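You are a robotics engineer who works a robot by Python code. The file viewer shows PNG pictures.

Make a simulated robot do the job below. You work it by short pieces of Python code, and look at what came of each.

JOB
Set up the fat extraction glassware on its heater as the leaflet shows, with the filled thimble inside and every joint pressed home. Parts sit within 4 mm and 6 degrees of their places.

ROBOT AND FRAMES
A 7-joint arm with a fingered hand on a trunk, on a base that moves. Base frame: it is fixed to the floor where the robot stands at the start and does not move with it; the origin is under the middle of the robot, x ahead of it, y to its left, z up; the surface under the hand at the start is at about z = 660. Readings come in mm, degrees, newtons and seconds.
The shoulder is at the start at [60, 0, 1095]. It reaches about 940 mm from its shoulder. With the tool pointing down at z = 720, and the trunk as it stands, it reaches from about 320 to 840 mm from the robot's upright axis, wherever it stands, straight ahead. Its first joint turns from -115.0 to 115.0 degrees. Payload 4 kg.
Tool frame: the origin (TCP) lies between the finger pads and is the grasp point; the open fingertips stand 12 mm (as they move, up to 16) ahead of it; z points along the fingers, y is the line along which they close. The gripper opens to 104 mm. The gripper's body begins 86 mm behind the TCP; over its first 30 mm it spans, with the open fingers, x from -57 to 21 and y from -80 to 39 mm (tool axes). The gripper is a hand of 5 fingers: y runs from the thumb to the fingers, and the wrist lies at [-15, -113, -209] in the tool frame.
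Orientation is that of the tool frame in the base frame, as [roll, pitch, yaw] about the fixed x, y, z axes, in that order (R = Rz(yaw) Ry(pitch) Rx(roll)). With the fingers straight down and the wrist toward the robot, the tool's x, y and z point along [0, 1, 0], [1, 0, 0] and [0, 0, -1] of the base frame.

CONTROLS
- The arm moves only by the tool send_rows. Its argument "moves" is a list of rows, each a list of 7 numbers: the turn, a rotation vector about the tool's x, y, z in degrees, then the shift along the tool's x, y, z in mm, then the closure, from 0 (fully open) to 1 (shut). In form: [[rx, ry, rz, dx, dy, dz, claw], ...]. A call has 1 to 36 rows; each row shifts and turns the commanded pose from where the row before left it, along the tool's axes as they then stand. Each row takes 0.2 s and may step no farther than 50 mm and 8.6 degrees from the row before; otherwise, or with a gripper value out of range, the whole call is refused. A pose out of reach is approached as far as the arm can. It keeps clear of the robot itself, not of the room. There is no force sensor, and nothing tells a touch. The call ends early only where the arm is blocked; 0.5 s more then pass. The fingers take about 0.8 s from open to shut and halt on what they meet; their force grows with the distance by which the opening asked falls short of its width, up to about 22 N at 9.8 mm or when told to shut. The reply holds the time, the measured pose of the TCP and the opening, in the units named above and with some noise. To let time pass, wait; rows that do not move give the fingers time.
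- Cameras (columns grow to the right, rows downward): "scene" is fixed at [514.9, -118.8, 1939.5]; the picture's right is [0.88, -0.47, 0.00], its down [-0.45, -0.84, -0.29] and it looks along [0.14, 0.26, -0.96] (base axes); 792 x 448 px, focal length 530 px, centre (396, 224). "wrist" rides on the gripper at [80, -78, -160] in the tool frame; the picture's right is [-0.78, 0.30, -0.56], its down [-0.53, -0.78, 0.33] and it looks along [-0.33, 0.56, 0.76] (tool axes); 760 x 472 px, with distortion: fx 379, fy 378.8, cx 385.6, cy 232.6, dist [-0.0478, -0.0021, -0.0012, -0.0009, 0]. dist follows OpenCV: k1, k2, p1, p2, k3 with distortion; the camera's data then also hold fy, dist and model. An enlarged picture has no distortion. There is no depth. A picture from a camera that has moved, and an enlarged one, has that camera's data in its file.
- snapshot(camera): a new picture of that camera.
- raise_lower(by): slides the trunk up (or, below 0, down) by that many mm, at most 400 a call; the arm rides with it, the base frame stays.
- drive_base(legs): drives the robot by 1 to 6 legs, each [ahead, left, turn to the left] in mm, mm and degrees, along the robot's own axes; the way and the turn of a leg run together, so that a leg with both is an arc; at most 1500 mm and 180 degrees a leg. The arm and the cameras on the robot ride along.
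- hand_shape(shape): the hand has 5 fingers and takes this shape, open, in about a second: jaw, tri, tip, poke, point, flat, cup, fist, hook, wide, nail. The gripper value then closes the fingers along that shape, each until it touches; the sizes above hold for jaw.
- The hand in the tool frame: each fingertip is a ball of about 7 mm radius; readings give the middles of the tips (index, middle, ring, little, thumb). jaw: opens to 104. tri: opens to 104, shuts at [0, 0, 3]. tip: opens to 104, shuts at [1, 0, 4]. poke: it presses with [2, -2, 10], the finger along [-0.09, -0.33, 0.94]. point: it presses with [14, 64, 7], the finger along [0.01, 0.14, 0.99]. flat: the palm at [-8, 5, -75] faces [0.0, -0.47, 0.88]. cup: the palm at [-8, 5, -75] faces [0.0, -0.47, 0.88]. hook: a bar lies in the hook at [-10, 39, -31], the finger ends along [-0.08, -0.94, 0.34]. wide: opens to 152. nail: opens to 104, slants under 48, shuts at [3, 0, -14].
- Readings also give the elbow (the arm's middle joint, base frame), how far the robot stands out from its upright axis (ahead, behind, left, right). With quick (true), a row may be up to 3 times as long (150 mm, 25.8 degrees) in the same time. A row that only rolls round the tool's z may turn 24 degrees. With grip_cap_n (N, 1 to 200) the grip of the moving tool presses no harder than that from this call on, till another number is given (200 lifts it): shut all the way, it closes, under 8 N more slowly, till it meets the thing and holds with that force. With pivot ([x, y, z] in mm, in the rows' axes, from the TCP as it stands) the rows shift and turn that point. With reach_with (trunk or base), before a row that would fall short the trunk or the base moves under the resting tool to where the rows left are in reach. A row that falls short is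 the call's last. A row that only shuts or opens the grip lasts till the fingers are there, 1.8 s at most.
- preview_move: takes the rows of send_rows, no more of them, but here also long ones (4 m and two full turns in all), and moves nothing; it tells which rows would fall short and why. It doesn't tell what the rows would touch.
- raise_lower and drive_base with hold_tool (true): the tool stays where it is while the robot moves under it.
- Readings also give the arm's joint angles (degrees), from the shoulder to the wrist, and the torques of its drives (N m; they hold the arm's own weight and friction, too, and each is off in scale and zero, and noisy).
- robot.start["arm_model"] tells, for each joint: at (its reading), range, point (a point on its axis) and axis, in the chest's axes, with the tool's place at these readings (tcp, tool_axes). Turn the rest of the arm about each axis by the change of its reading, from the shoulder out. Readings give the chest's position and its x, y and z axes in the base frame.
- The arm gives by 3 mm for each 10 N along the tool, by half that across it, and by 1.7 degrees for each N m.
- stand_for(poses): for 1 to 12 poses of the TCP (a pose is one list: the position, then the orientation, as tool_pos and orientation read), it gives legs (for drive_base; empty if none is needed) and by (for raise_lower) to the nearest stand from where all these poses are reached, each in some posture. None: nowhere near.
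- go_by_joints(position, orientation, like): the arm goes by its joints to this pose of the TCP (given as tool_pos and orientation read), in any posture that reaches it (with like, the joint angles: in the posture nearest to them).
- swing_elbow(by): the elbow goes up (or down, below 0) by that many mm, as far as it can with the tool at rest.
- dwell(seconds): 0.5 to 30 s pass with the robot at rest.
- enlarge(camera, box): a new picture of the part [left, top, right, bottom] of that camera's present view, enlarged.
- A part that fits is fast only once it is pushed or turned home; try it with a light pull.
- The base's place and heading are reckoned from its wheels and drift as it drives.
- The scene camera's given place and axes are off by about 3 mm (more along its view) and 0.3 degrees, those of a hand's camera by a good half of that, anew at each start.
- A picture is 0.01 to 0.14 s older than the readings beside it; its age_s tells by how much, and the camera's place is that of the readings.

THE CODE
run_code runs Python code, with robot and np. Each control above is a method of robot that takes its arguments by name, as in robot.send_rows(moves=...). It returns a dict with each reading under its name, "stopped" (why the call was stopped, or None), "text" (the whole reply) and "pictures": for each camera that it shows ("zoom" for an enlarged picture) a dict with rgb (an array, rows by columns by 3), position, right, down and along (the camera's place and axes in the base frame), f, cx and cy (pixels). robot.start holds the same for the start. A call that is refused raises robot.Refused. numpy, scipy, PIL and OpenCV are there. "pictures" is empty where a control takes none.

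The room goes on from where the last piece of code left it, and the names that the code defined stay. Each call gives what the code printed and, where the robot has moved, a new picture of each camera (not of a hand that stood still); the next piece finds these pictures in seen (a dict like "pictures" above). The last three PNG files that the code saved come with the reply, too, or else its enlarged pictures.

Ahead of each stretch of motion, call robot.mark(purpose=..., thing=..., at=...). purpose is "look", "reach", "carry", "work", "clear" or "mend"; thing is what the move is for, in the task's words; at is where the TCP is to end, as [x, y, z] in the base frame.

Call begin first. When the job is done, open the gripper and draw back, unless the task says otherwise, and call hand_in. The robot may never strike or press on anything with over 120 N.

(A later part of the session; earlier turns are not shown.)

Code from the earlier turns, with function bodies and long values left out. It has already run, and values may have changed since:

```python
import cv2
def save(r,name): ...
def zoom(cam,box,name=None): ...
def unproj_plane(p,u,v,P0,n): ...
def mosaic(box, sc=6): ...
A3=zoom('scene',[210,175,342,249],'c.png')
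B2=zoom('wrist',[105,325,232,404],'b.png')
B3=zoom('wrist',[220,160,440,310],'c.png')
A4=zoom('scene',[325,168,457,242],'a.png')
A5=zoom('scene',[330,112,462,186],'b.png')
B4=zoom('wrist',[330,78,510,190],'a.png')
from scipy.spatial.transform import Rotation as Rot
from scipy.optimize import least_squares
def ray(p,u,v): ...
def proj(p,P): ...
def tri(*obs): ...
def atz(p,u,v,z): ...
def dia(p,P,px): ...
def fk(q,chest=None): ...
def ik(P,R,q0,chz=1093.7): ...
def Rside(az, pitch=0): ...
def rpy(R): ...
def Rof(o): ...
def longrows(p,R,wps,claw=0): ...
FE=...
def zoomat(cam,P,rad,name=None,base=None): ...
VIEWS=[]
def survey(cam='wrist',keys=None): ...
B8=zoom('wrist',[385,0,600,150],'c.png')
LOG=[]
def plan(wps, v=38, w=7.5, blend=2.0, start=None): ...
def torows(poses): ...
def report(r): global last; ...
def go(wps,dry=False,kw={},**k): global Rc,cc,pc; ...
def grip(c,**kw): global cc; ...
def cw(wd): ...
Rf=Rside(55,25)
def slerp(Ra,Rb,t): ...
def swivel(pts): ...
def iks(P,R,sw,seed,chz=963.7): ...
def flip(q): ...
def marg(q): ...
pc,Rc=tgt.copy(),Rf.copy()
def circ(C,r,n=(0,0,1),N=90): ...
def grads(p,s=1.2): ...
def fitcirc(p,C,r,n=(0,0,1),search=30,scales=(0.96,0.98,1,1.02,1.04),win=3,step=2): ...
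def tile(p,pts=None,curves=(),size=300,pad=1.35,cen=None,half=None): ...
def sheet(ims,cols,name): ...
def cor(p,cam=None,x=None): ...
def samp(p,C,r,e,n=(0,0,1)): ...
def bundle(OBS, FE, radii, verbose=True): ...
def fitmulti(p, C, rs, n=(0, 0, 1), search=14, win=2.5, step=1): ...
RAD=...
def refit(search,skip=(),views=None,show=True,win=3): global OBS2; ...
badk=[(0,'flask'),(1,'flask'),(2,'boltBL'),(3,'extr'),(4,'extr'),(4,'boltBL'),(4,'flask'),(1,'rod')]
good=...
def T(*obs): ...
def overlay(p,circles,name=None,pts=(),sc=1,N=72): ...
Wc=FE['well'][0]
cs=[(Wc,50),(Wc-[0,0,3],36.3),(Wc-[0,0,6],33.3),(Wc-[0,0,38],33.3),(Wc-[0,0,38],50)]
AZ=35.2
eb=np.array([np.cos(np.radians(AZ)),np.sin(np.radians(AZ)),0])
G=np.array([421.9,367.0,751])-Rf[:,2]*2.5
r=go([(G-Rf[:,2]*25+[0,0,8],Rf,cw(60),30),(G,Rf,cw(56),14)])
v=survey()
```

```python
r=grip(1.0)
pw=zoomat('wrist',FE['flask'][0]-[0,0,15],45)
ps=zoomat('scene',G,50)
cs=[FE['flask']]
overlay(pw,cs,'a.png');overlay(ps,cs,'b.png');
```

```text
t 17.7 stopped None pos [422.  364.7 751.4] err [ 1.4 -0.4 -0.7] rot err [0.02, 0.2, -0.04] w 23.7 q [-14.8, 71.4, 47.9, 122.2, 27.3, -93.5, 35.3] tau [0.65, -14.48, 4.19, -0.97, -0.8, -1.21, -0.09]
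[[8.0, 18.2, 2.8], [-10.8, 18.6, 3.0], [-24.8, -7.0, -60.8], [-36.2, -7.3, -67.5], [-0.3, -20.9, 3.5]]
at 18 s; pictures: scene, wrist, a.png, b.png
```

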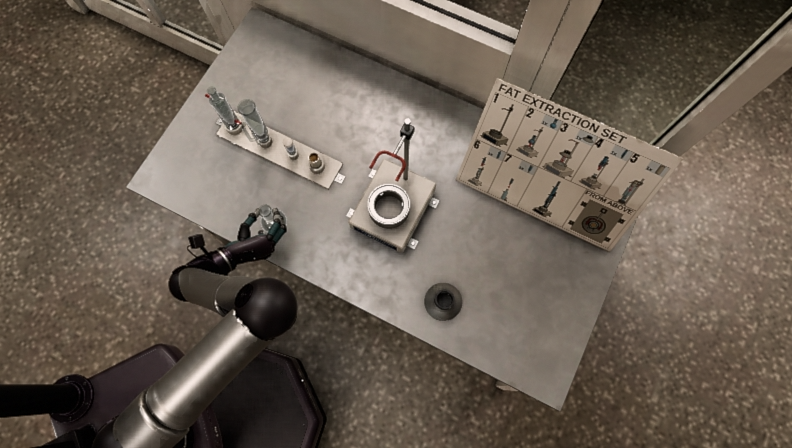

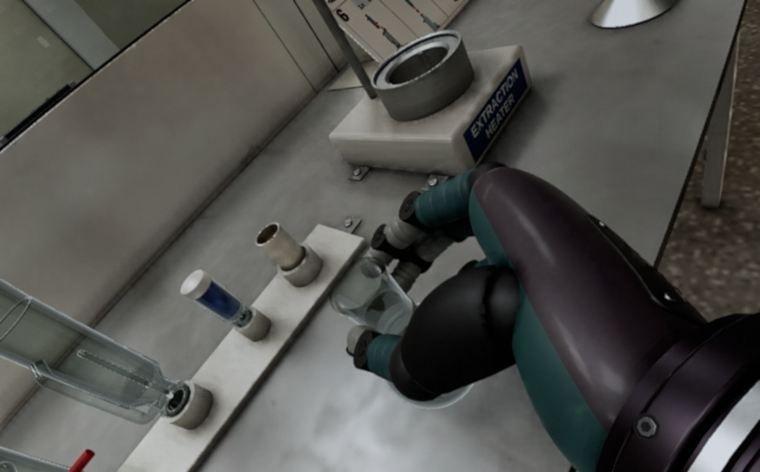

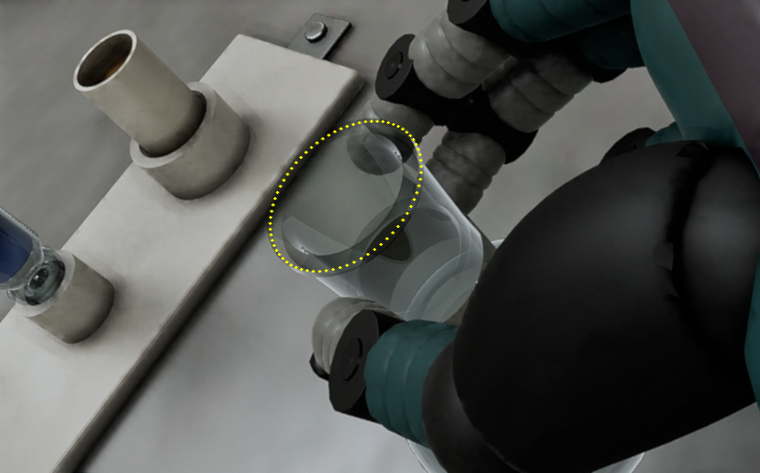

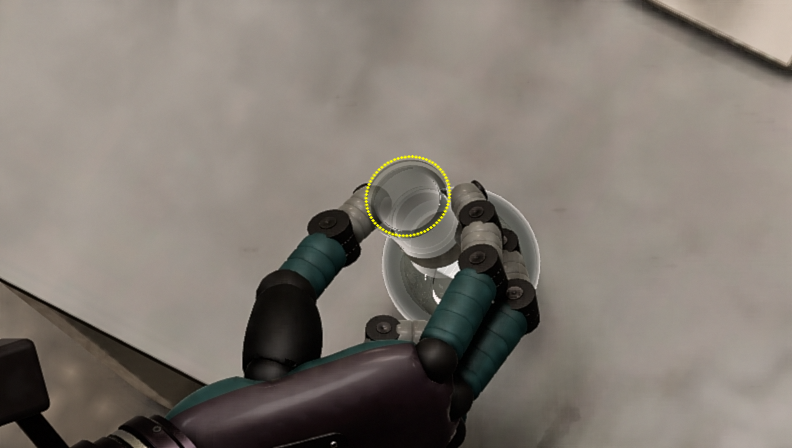

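```python
Wc=FE['well'][0].copy()
off=G-np.array([421.9,367,659.3])  # TCP minus flask bottom
hov=np.array([Wc[0],Wc[1],760])+off
robot.mark(purpose='carry',thing='flask',at=list(map(float,np.array([Wc[0],Wc[1],710.5])+off)))
r=go([(G+[0,0,45],Rf,1,20),(G+[70,-30,112],Rf,1,32),(hov+[0,0,8],Rf,1,32),(hov,Rf,1,10)])
print(r['fingertips'])
top=np.array([Wc[0],Wc[1],871])
pw=zoomat('wrist',top-[0,0,50],85)
ps=zoomat('scene',top-[0,0,60],50)
cs=[(top,16),(Wc,50)]
overlay(pw,cs,'a.png');overlay(ps,cs,'b.png',sc=1.5);
```

```text
t 21.2 stopped None pos [685.8 249.  852.6] err [ 0.5 -2.8 -0.2] rot err [-0.06, 0.09, -0.11] w 23.1 q [16.5, 58.6, 50.9, 100.4, 20.0, -43.6, 20.1] tau [-0.09, -15.87, 4.9, -4.79, -0.72, -0.99, -0.11]
[[8.6, 18.4, 4.1], [-10.8, 18.6, 3.0], [-24.1, -4.3, -64.9], [-37.7, -6.2, -70.4], [-0.3, -20.9, 3.5]]
at 21 s; pictures: scene, wrist, a.png, b.png
```

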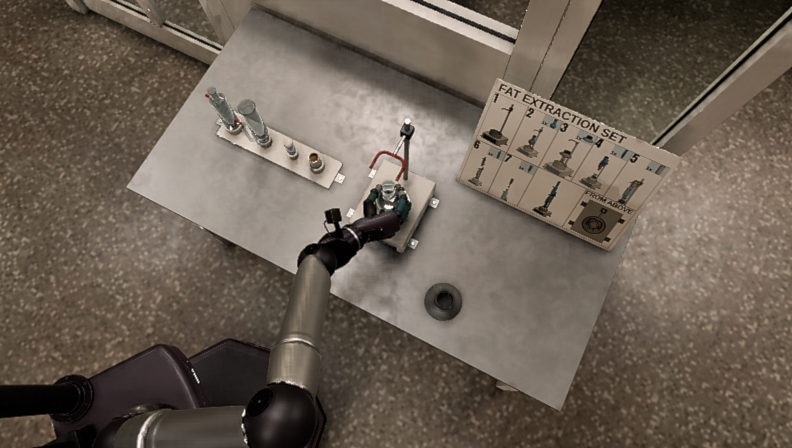

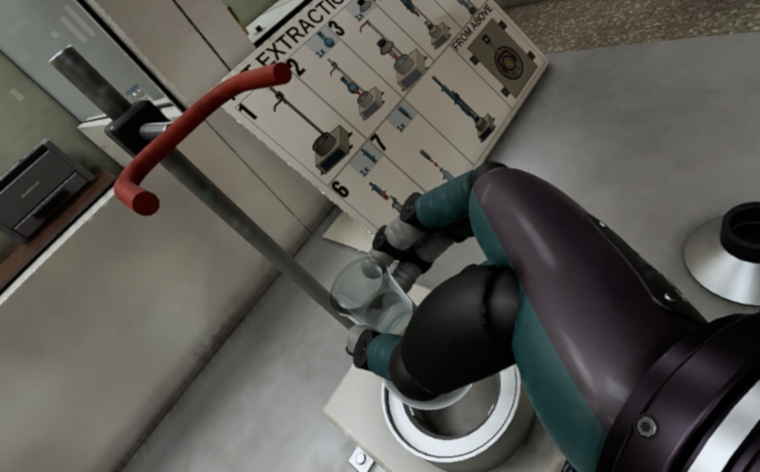

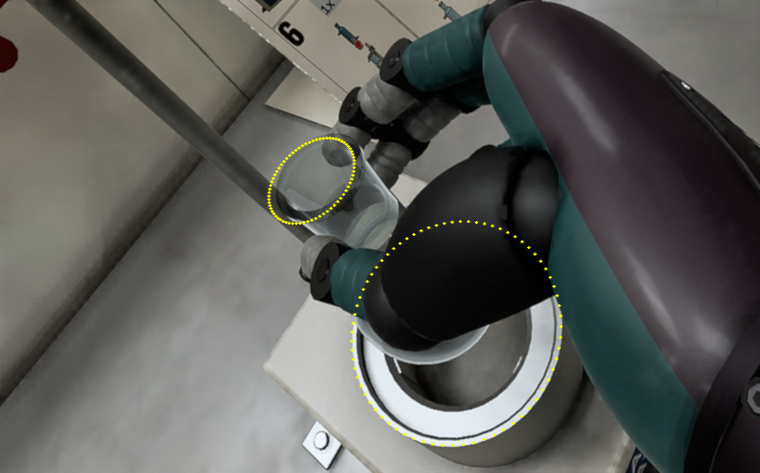

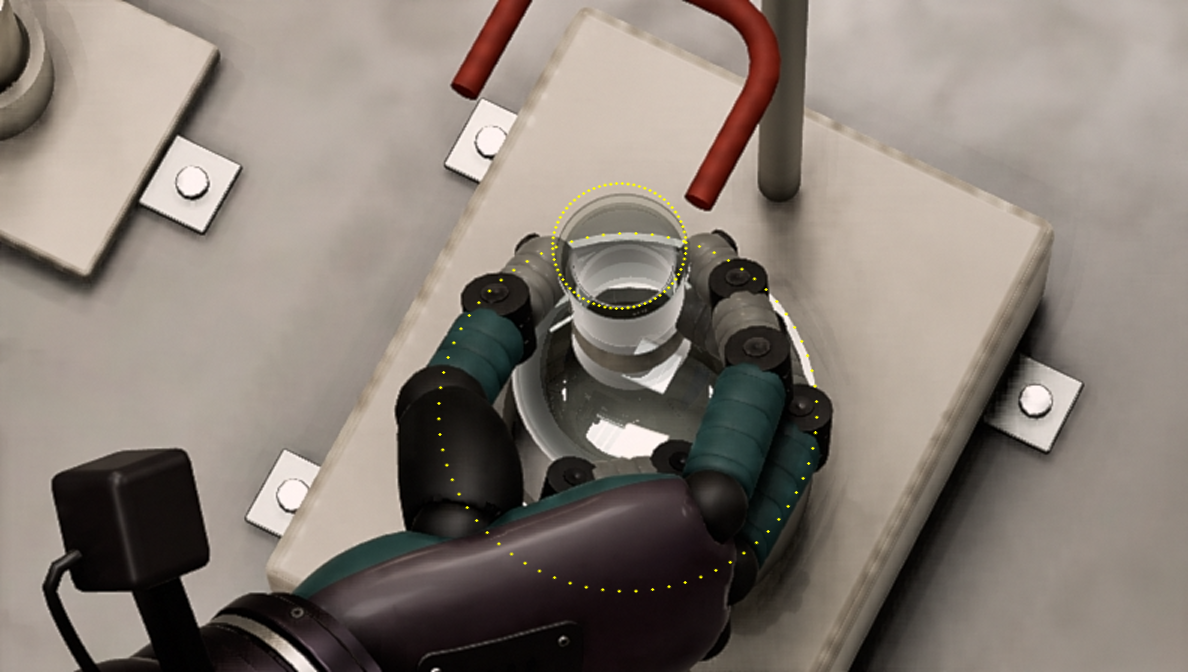

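```python
def sph(p,C,r):
    p=cor(p);d=np.array(C)-p['position'];L=np.linalg.norm(d);n=d/L
    return (np.array(C)-n*r*r/L,r*np.sqrt(1-r*r/L/L),n)
def fitsph(obs,C0,r=None):
    def f(x):
        out=[]
        for p,pts in obs:
            for u,v in pts:
                o,d=ray(cor(p),u,v);q=x[:3]-o;out.append(np.linalg.norm(q-d*(q@d))-(r or x[3]))
        return np.r_[out,(x[:3]-C0)*0.02,0.02*(x[3]-32)]
    s=least_squares(f,np.r_[C0,32]);return s.x,s.fun
print(fitsph([(A3,[(301,275),(458,278),(380,354),(385,201)]),(B2,[(219,265),(545,212),(360,388),(405,89)])],np.array([421.6,368,682])))
Cb=np.array([Wc[0],Wc[1],783])
pw2=zoomat('wrist',Cb,45)
overlay(pw2,[sph(pw2,Cb,32.2),(Wc,50)],'a.png',sc=1.5)
cv=overlay(ps,[sph(ps,Cb,32.2)],sc=3);save(cv[450:1100,900:1700],'b.png')
v=survey()
```

```text
(array([422.1, 367.6, 683.6,  31.8]), array([-0.4, -0. , -0.3,  0. ,  0.2,  0.1,  0.4, -0. ,  0. , -0. ,  0. , -0. ]))
at 21 s; pictures: a.png, b.png
```

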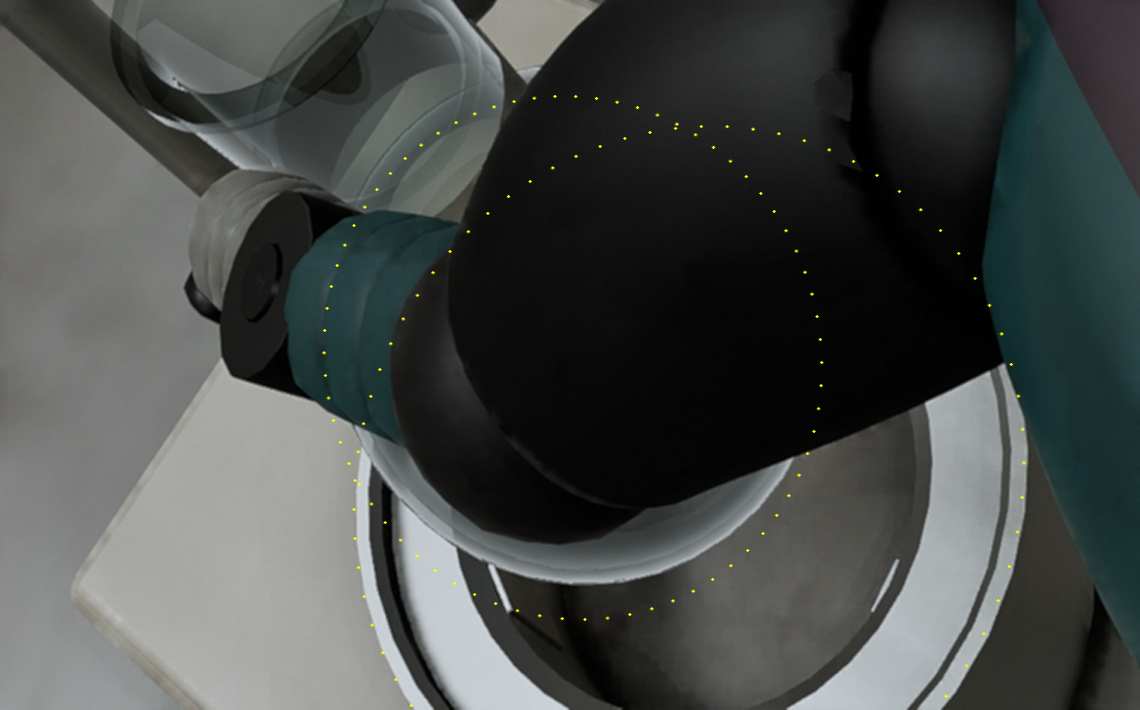

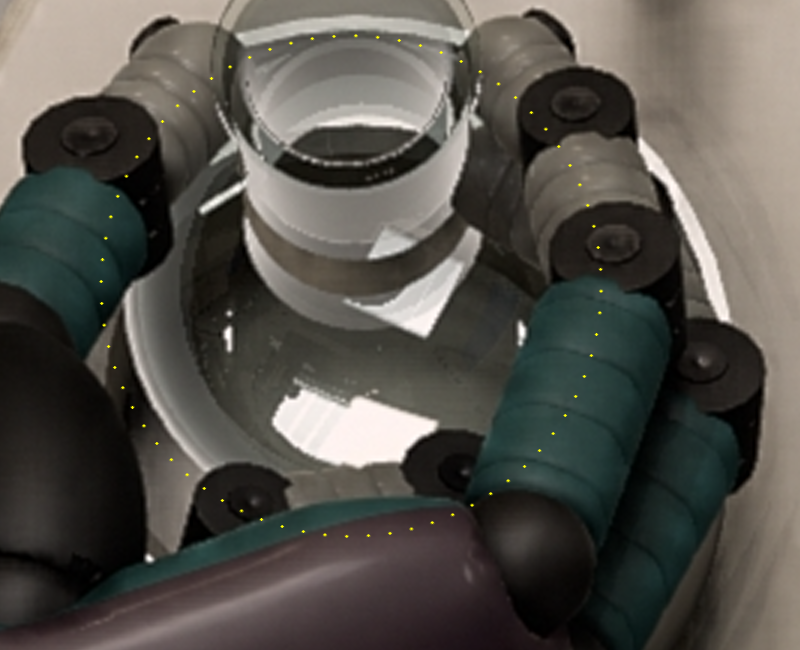

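```python
wp=[(u/1.5,v/1.5) for u,v in [(356,428),(420,520),(500,569),(590,585),(700,557),(792,461),(535,66),(400,138),(362,192)]]
sp=[((u+900)/3,(v+450)/3) for u,v in [(126,290),(134,350),(160,415),(200,468)]]
xb,res=fitsph([(pw2,wp),(ps,sp)],Cb,r=31.9);print(xb,res)
def fitrim(pics,C,rs,n=(0,0,1),search=14,name=None):
    ob=[];ims=[]
    for p in pics:
        p=cor(p);es=fitmulti(p,C,rs,n=n,search=search);ob.append((p,es))
    def f(x): return np.concatenate([samp(p,x,r,e,n) for p,es in ob for (r,_),e in zip(rs,es) if len(e)>4])
    # start from the shifted centres
    s=least_squares(f,np.array(C,float));s=least_squares(f,s.x,loss='soft_l1')
    if name: sheet([tile(p,np.vstack(es),[proj(p,circ(s.x,rs[0][0],n,N=30))],size=400) for p,es in ob],len(ob),name)
    return s.x,np.median(np.abs(s.fun))
pw3=zoomat('wrist',top,25)
tp,e=fitrim([pw3,ps],top+[0,-2,0],[(16,0),(13.5,0)],name='a.png');print(tp,e)
ax=(tp-xb[:3]);print(ax,np.degrees(np.arctan2(ax[:2],ax[2])))
```

```text
[688.6 250.8 785.8  32. ] [-0.1  0.2  0.2  0.2  0.3 -0.   0.4  0.1 -0.  -0.1 -0.2 -0.1  0.1  0.  -0.1  0.1  0. ]
[686.3 250.7 871.5] 0.639387809185108
[-2.3 -0.1 85.7] [-1.5 -0.1]
at 21 s; pictures: a.png
```

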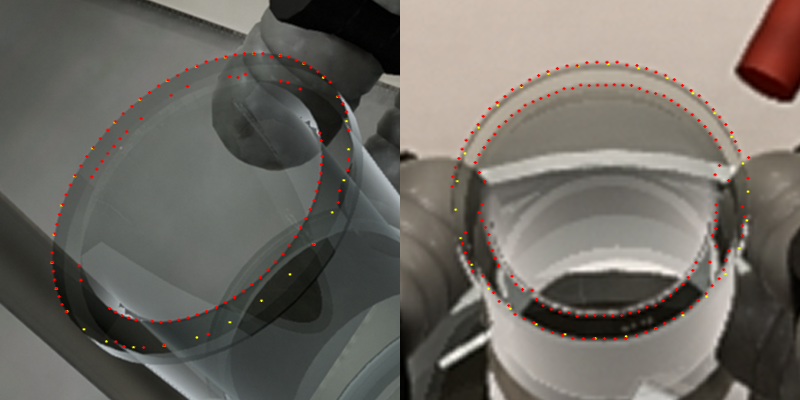

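```python
def meas(): return np.array(last['tool_pos']),Rof(last['orientation'])
def hold(A,n):
    pm,Rm=meas(); return Rm.T@(np.array(A)-pm),Rm.T@(np.array(n)/np.linalg.norm(n))
def where(h):
    pm,Rm=meas(); n=Rm@h[1]; return pm+Rm@h[0],np.degrees(np.arctan2(n[:2],n[2]))
def want(h,A,n=(0,0,1),yaw=0,comp=True):
    # commanded pose that puts held point at A with its axis along n
    pm,Rm=meas(); a=Rm@h[1]; n=np.array(n,float)/np.linalg.norm(n); c=np.cross(a,n)
    D=Rot.from_rotvec(n*np.radians(yaw)).as_matrix()@Rot.from_rotvec(c/max(np.linalg.norm(c),1e-9)*np.arcsin(min(1,np.linalg.norm(c)))).as_matrix()
    R=D@Rm; P=np.array(A)-R@h[0]
    return (P+(pc-pm),D@Rc) if comp else (P,R)
hF=hold(xb[:3],ax);print(hF)
P,R=want(hF,[Wc[0],Wc[1],749])
r=go([(P+[0,0,20],R,1,12),(P,R,1,10)],blend=1.5)
print(where(hF))
```

```text
(array([-59.2,   1.3,  31.1]), array([ 0.9, -0. , -0.4]))
t 22.5 stopped None pos [685.2 253.4 816.2] err [ 0.1 -1.3  0.2] rot err [0.01, -0.1, -0.05] w 23.1 q [15.6, 63.5, 50.2, 99.1, 17.7, -45.2, 20.0] tau [1.04, -16.6, 5.29, -3.55, -0.84, -1.05, -0.03]
(array([686.4, 255.2, 749.3]), array([-0.2, -0.1]))
at 22 s; pictures: scene, wrist
```

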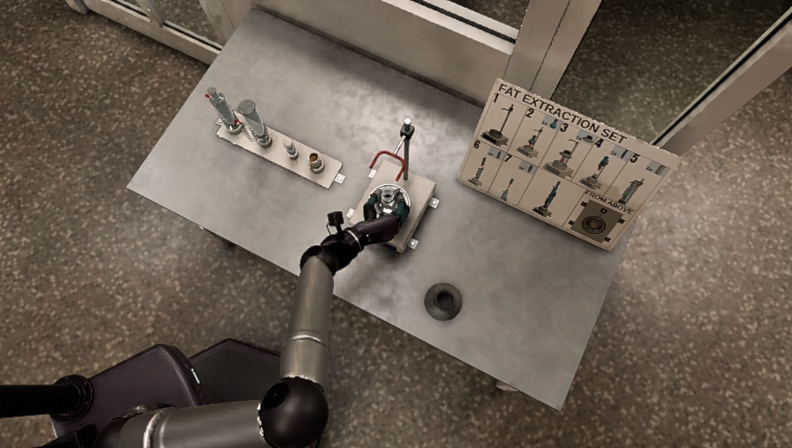

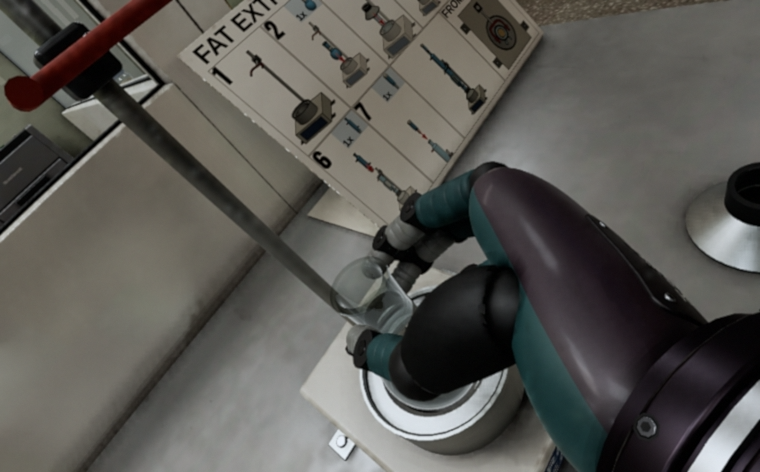

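```python
robot.mark(purpose='work',thing='flask',at=list(map(float,pc+[0,-1,-15])))
r=go([(pc+[0.1,-1.0,-6],None,1,5),(pc+[0.1,-1.0,-17.5],None,1,4)],blend=1)
print(where(hF),r['fingertips'])
top=np.array([Wc[0],Wc[1],821.5])
pw3=zoomat('wrist',top,25);ps=zoomat('scene',top,50)
tp,e=fitrim([pw3,ps],top,[(16,0),(13.5,0)],name='a.png',search=24);print(tp,e)
overlay(zoomat('wrist',top-[0,0,50],70),[(Wc,50),(top,16)],'b.png');
```

```text
t 24.0 stopped None pos [686.  252.8 799.6] err [ 0.8 -0.9  1.1] rot err [-0.02, -0.3, -0.21] w 23.1 q [15.4, 65.9, 49.5, 98.4, 15.0, -46.2, 21.0] tau [1.05, -13.5, 3.06, -2.28, 0.0, -0.17, -0.24]
(array([687.4, 254.6, 732.7]), array([-0.4, -0. ])) [[8.6, 18.4, 4.1], [-9.8, 17.2, 2.6], [-24.1, -4.3, -64.9], [-37.7, -6.2, -70.4], [1.3, -21.1, 3.2]]
[686.8 255.7 819.2] 1.8505596912207685
at 24 s; pictures: scene, wrist, a.png, b.png
```

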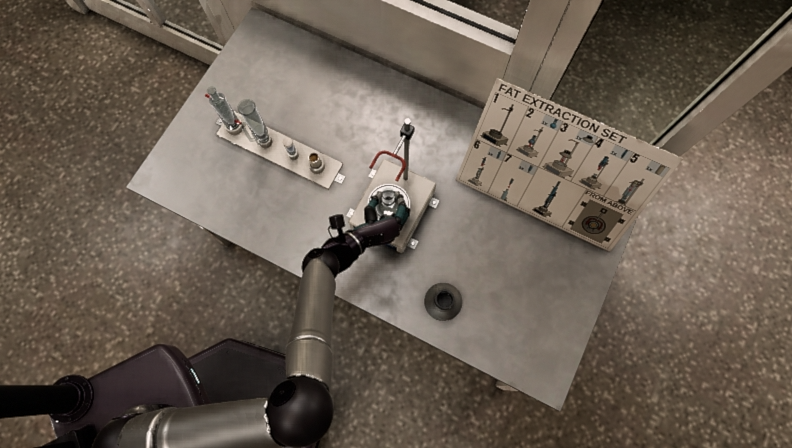

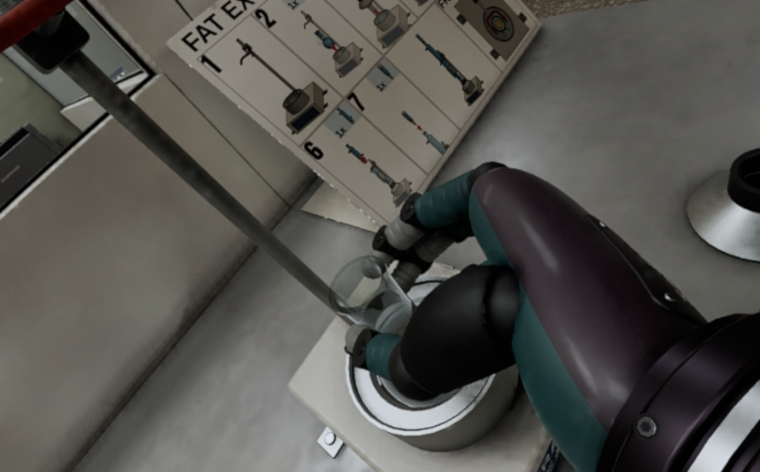

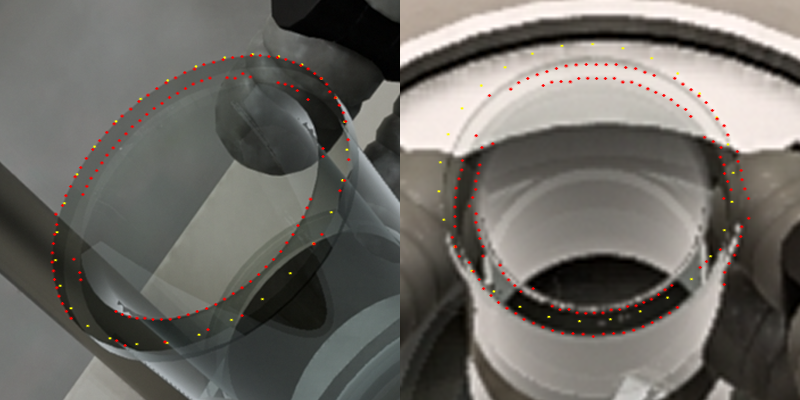

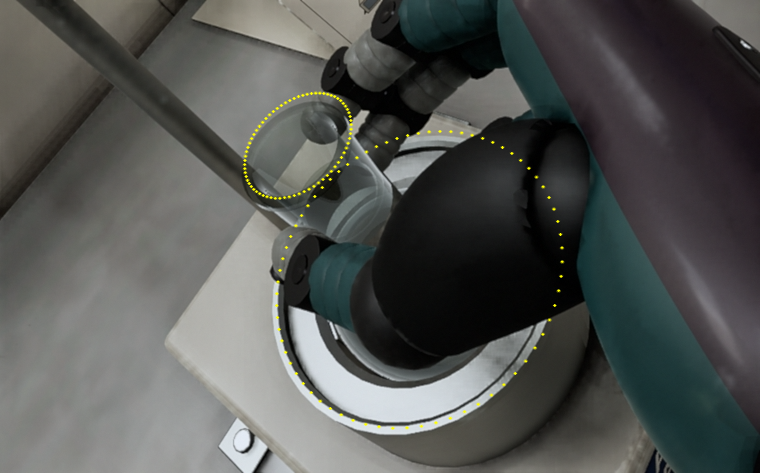

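```python
def jac(q):
    p,R,_=fk(q);J=np.zeros((6,7))
    for i in range(7):
        d=np.array(q,float);d[i]+=0.01;p2,R2,_=fk(d);J[:3,i]=(p2-p)/1000/np.radians(.01);J[3:,i]=Rot.from_matrix(R2@R.T).as_rotvec()/np.radians(.01)
    return J
def force(ref,r=None):
    r=r or last;J=jac(r['joint angles']);dt=np.array(r['joint torques'])-np.array(ref['joint torques']);w=1/np.array([.8,.8,.6,.6,.15,.15,.1])
    return -np.linalg.lstsq(J[:3].T*w[:,None],dt*w,rcond=None)[0]
ref=LOG[-2][2];print('force on hand',force(ref))
r=go([(pc+[-0.3,-0.5,-5],None,1,3)],blend=1)
print(where(hF),r['fingertips'],force(ref))
pw3=zoomat('wrist',top,25);ps=zoomat('scene',top,50)
tp,e=fitrim([pw3,ps],[686.6,254,819.5],[(16,0),(13.5,0)],name='a.png',search=12);print(tp,e)
overlay(zoomat('wrist',top-[0,0,50],70),[(Wc,50),(tp,16)],'b.png');
```

```text
force on hand [-1.5 -0.8  7.2]
t 25.0 stopped None pos [685.8 253.3 799.6] err [0.9 0.1 6.1] rot err [0.11, -0.46, -0.1] w 23.0 q [15.4, 66.3, 49.5, 98.3, 14.4, -46.4, 21.2] tau [0.71, -10.17, 0.35, -0.95, 0.81, 0.53, -0.48]
(array([687.4, 255.2, 732.7]), array([-0.6, -0.2])) [[8.6, 18.4, 4.1], [-9.8, 16.7, 3.7], [-24.1, -4.3, -64.9], [-37.7, -6.2, -70.4], [1.3, -21.1, 3.2]] [-2.8 -1.  14.2]
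[687.  253.6 820.3] 0.9070519930381197
at 25 s; pictures: scene, wrist, a.png, b.png
```

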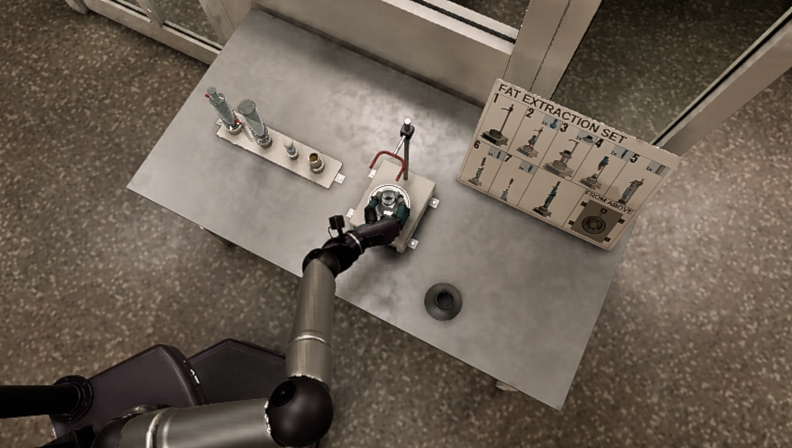

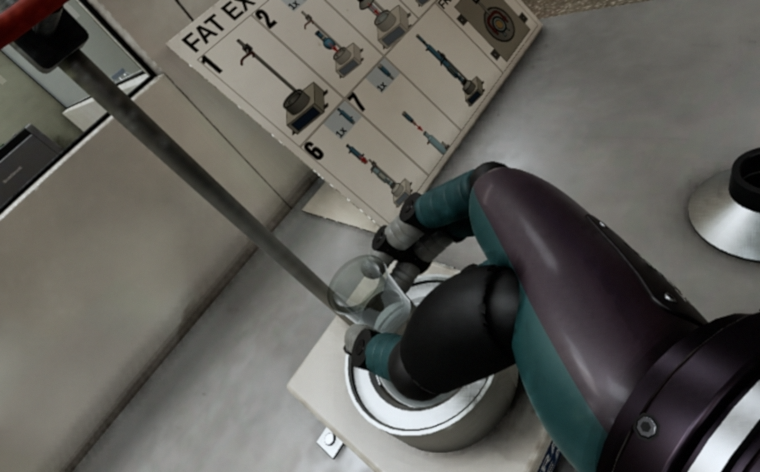

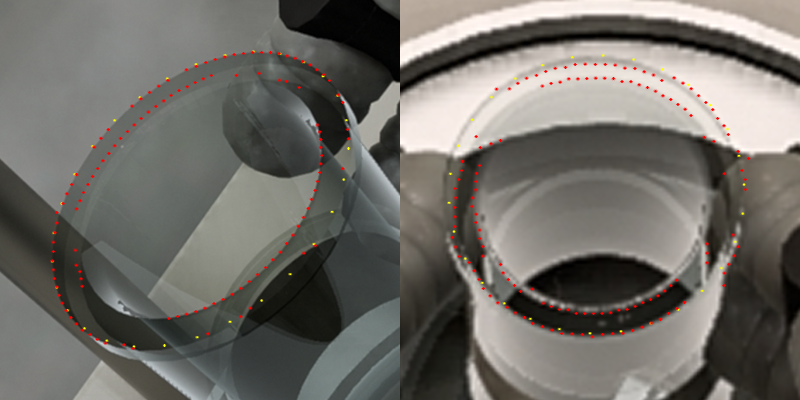

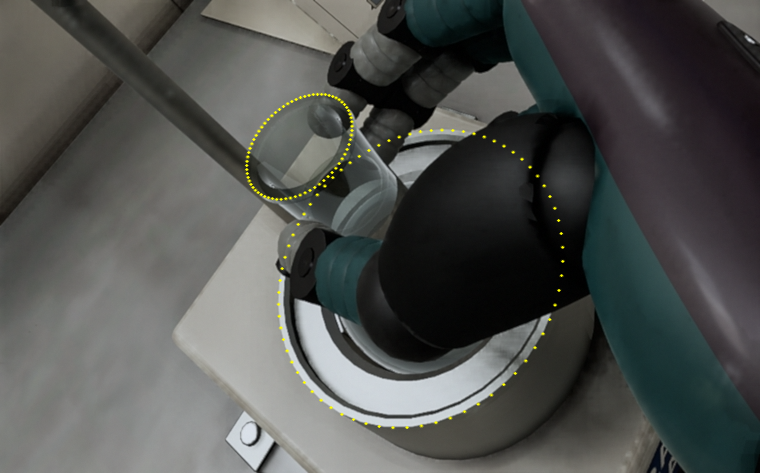

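```python
r=go([(pc+[0,0,9.0],None,1,5)],blend=1)
print(where(hF),r['fingertips'],force(ref))
pw3=zoomat('wrist',top,25);ps=zoomat('scene',top,50)
tp,e=fitrim([pw3,ps],[686.6,254,820.5],[(16,0),(13.5,0)],name='a.png',search=12);print(tp,e)
```

```text
t 25.8 stopped None pos [686.  252.4 801.4] err [ 1.1 -0.8 -1.1] rot err [0.01, 0.06, -0.08] w 22.5 q [15.4, 65.5, 49.5, 98.6, 15.7, -45.9, 20.8] tau [0.91, -17.13, 5.34, -3.08, -0.61, -0.96, -0.15]
(array([687. , 254.2, 734.5]), array([-0. , -0.1])) [[8.6, 18.4, 4.1], [-8.3, 17.7, 5.0], [-24.1, -4.3, -64.9], [-37.7, -6.2, -70.4], [-0.4, -20.6, 2.5]] [1.6 0.9 0.1]
[686.7 254.7 820.7] 1.7093249886461792
at 26 s; pictures: scene, wrist, a.png
```

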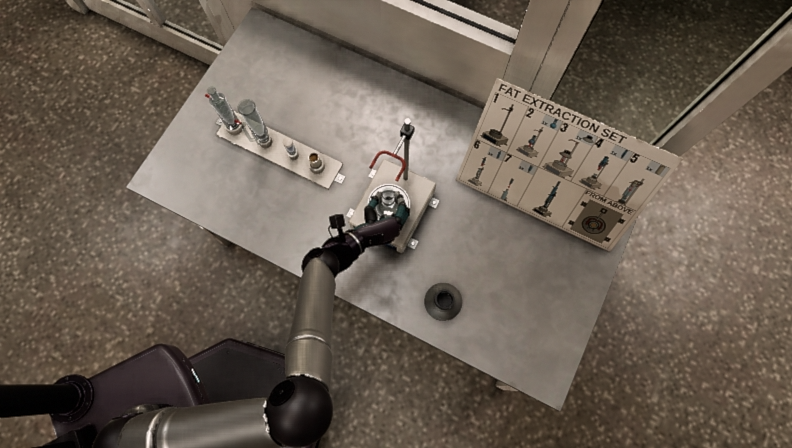

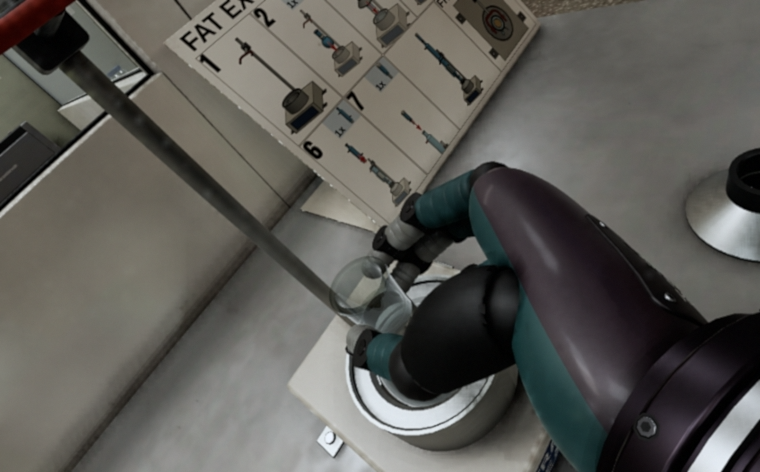

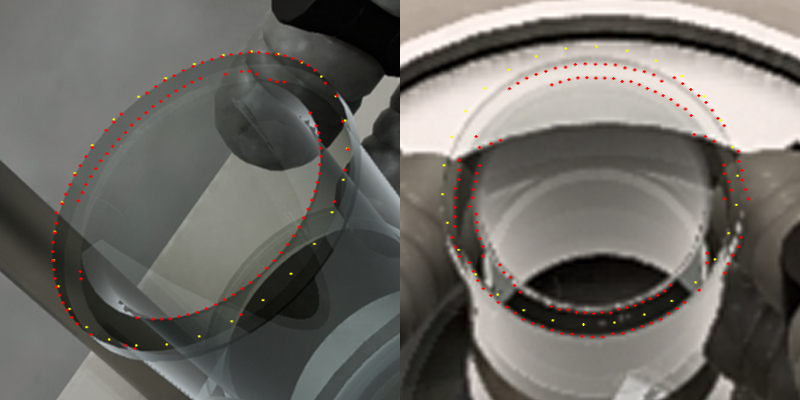

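```python
ps0=ps
r=go([(pc+[0,0,4.0],None,1,4)],blend=1)
print(where(hF),r['fingertips'],force(ref))
pw3=zoomat('wrist',top,25);ps=zoomat('scene',top,50)
tp,e=fitrim([pw3,ps],[686.6,254,821.5],[(16,0),(13.5,0)],name='a.png',search=12);print(tp,e)
save(cv2.resize(np.hstack([ps0['rgb'][150:330,320:480],ps['rgb'][150:330,320:480]]),None,fx=4,fy=4,interpolation=cv2.INTER_CUBIC),'b.png')
```

```text
t 26.6 stopped None pos [686.  251.  806.5] err [ 1.1 -2.2 -0. ] rot err [0.01, 0.06, -0.08] w 22.2 q [15.5, 64.8, 49.7, 98.9, 16.2, -45.7, 20.7] tau [1.0, -17.07, 5.41, -3.85, -0.76, -0.92, -0.08]
(array([687. , 252.8, 739.6]), array([-0. , -0.1])) [[8.6, 18.4, 4.1], [-8.3, 17.7, 5.0], [-24.1, -4.3, -64.9], [-37.7, -6.2, -70.4], [-1.6, -20.6, 3.4]] [-1.  -0.7  0.7]
[685.  252.4 823.1] 0.8932885154255289
at 27 s; pictures: scene, wrist, a.png, b.png
```

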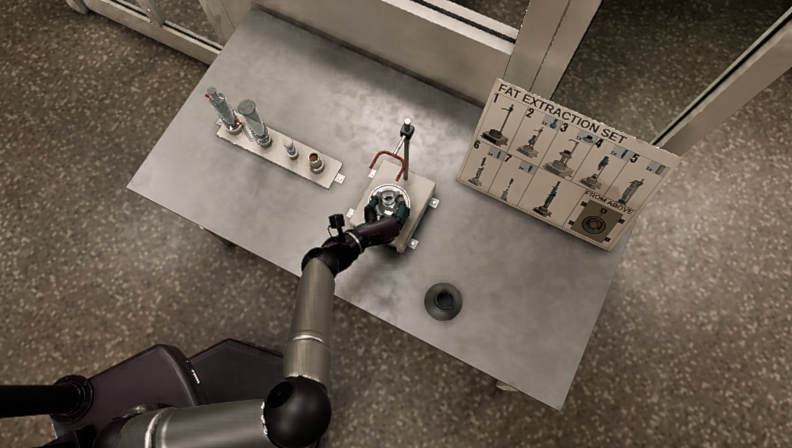

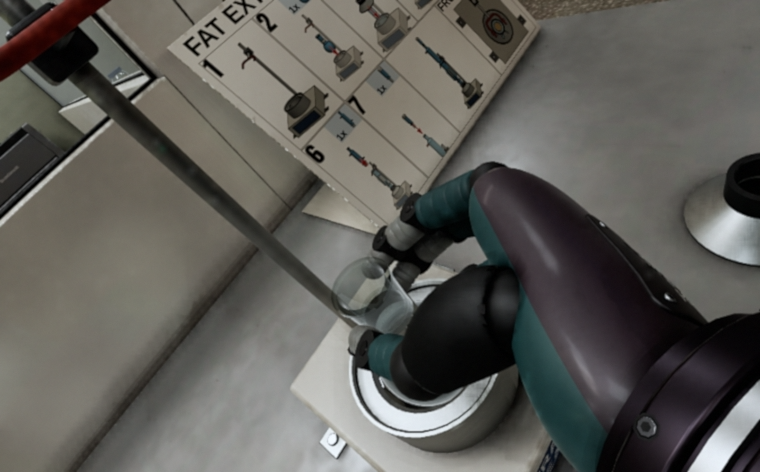

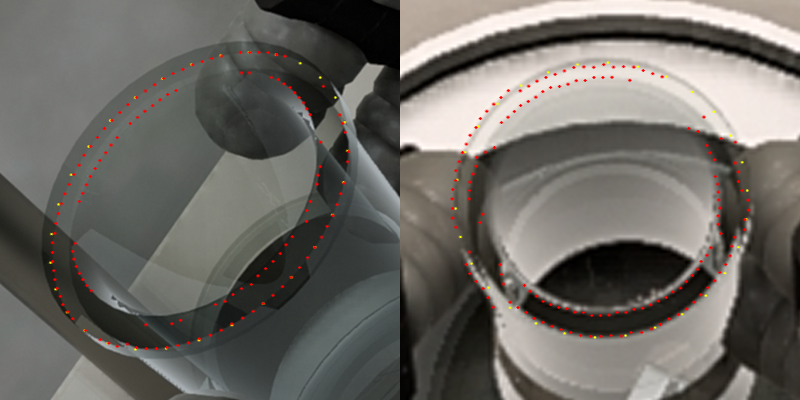

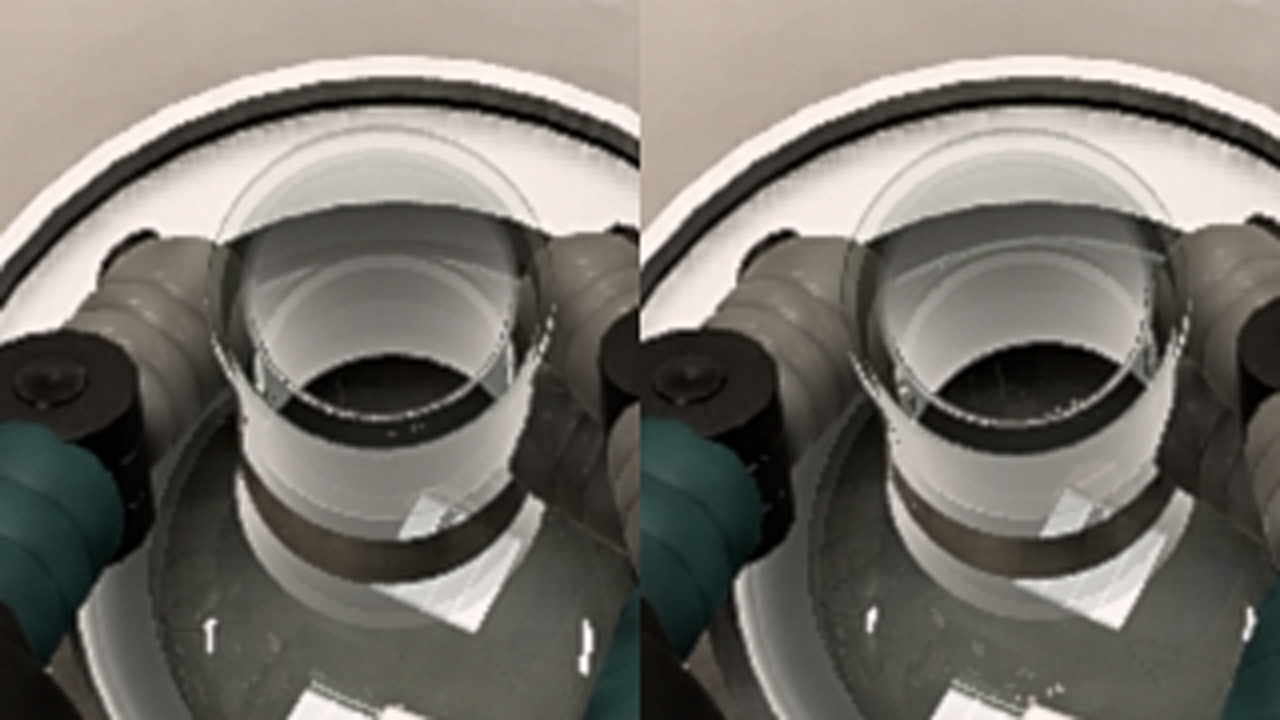

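```python
r=go([([685.0,253.2,799],None,1,5),([685.0,252.8,786],None,1,4)],blend=1)
print(where(hF),r['fingertips'],force(ref))
pw3=zoomat('wrist',top,25);ps=zoomat('scene',top,50)
tp,e=fitrim([pw3,ps],[686.6,254,820],[(16,0),(13.5,0)],name='a.png',search=20);print(tp,e)
save(cv2.resize(np.hstack([ps0['rgb'][150:330,320:480],ps['rgb'][150:330,320:480]]),None,fx=4,fy=4,interpolation=cv2.INTER_CUBIC),'b.png')
```

```text
t 28.1 stopped None pos [685.6 252.9 797.1] err [ 0.6  0.1 11.1] rot err [0.28, -0.9, 0.06] w 22.5 q [15.3, 67.1, 49.2, 98.1, 13.1, -46.8, 21.9] tau [2.46, -6.57, -2.76, 0.93, 1.74, 1.32, -0.6]
(array([687.7, 255. , 730.3]), array([-1. , -0.3])) [[9.1, 17.6, 4.4], [-9.2, 17.4, 2.9], [-24.1, -4.3, -64.9], [-37.7, -6.2, -70.4], [3.5, -20.7, 3.0]] [-1.2  1.1 20.6]
[685.8 254.  820.8] 0.9840693385874044
at 28 s; pictures: scene, wrist, a.png, b.png
```

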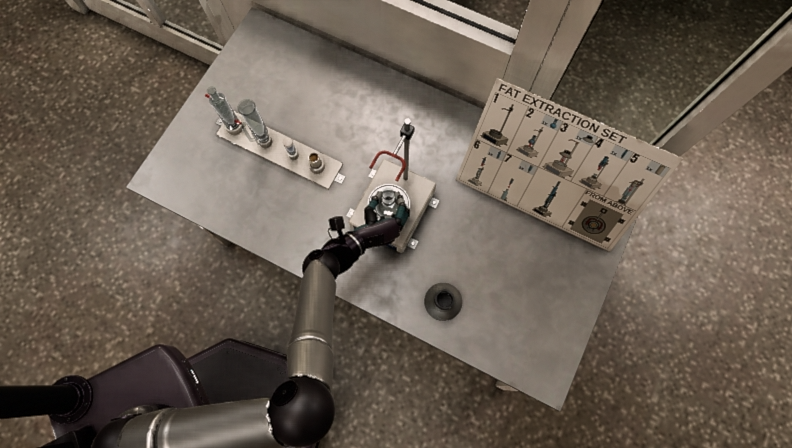

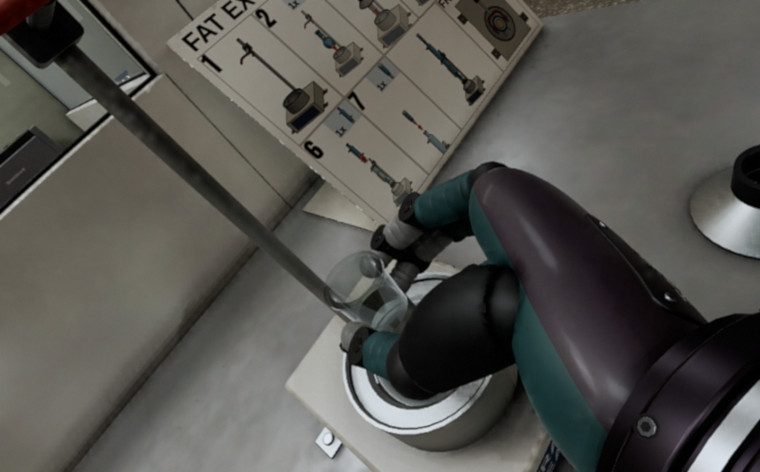

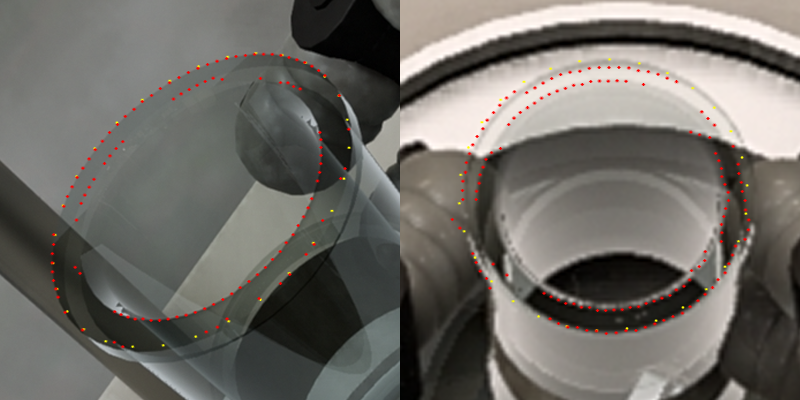

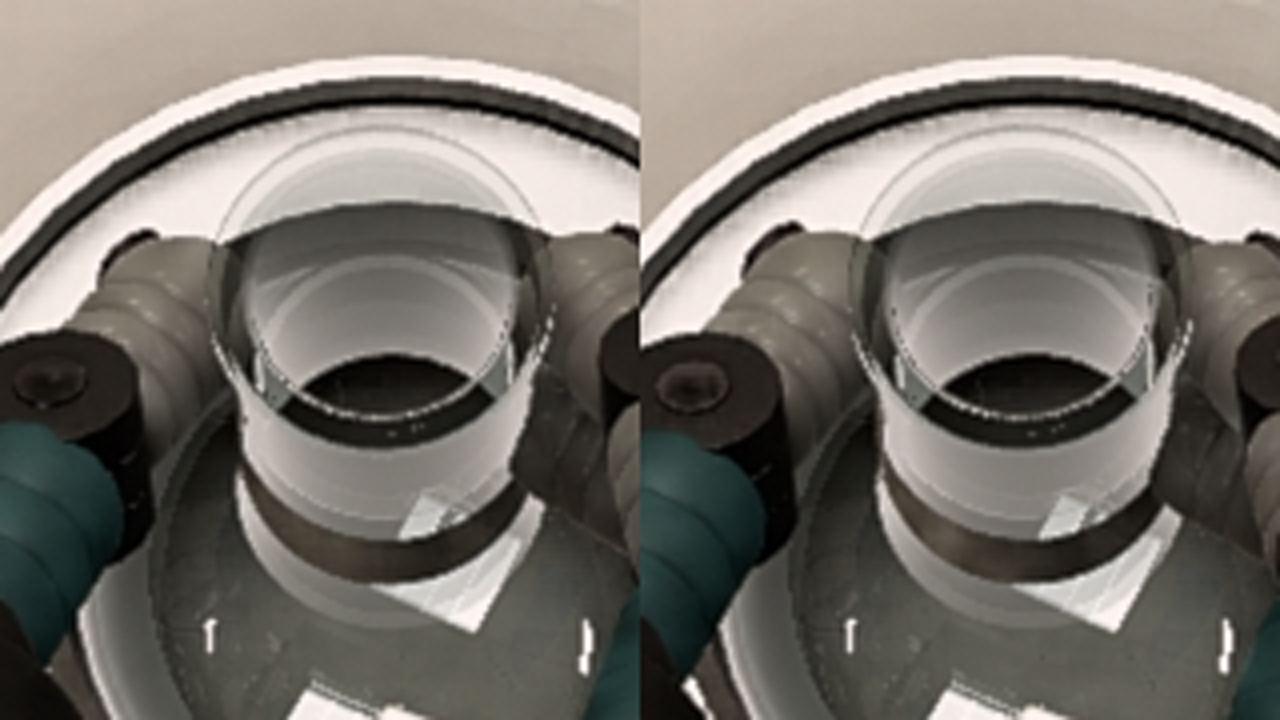

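```python
Cc=np.array([701,-1,660.5])
pics=[VIEWS[i]['cover'] for i in (2,3,4)]+[zoomat('wrist',[695,10,690],75)]
ims=[]
for p in pics:
    q=dict(p);q['rgb']=(255*(p['rgb']/255.)**0.6).astype(np.uint8)
    im=overlay(q,[(Cc,46.3),(Cc+[0,0,41.5],23),(Cc+[0,0,41.5],19),(Cc+[0,0,22.5],23)],N=40);ims.append(im[:448,:760])
sheet(ims,2,'a.png')
```

```text
Traceback (most recent call last):
  File "code34", line 6, in <module>
    q=dict(p);q['rgb']=(255*(p['rgb']/255.)**0.6).astype(np.uint8)
TypeError: 'NoneType' object is not iterable
at 28 s; pictures: none, as the robot has not moved
```

```python
pics=[VIEWS[i]['cover'] for i in (2,3,4)]+[zoom('wrist',[580,130,760,280])]
def bright(p,g=0.6):
    q=dict(p);q['rgb']=(255*(p['rgb']/255.)**g).astype(np.uint8);return q
ims=[overlay(bright(p),[(Cc,46.3),(Cc+[0,0,41.5],23),(Cc+[0,0,41.5],19),(Cc+[0,0,22.5],23)],N=40)[:448,:760] for p in pics]
sheet(ims,2,'a.png')
print(fitrim(pics[:3],Cc+[0,0,41.5],[(23,1)],search=12,name='b.png'))
```

```text
(array([701.1,  -1.7, 700.9]), np.float64(1.8430430455625344))
at 28 s; pictures: a.png, b.png
```

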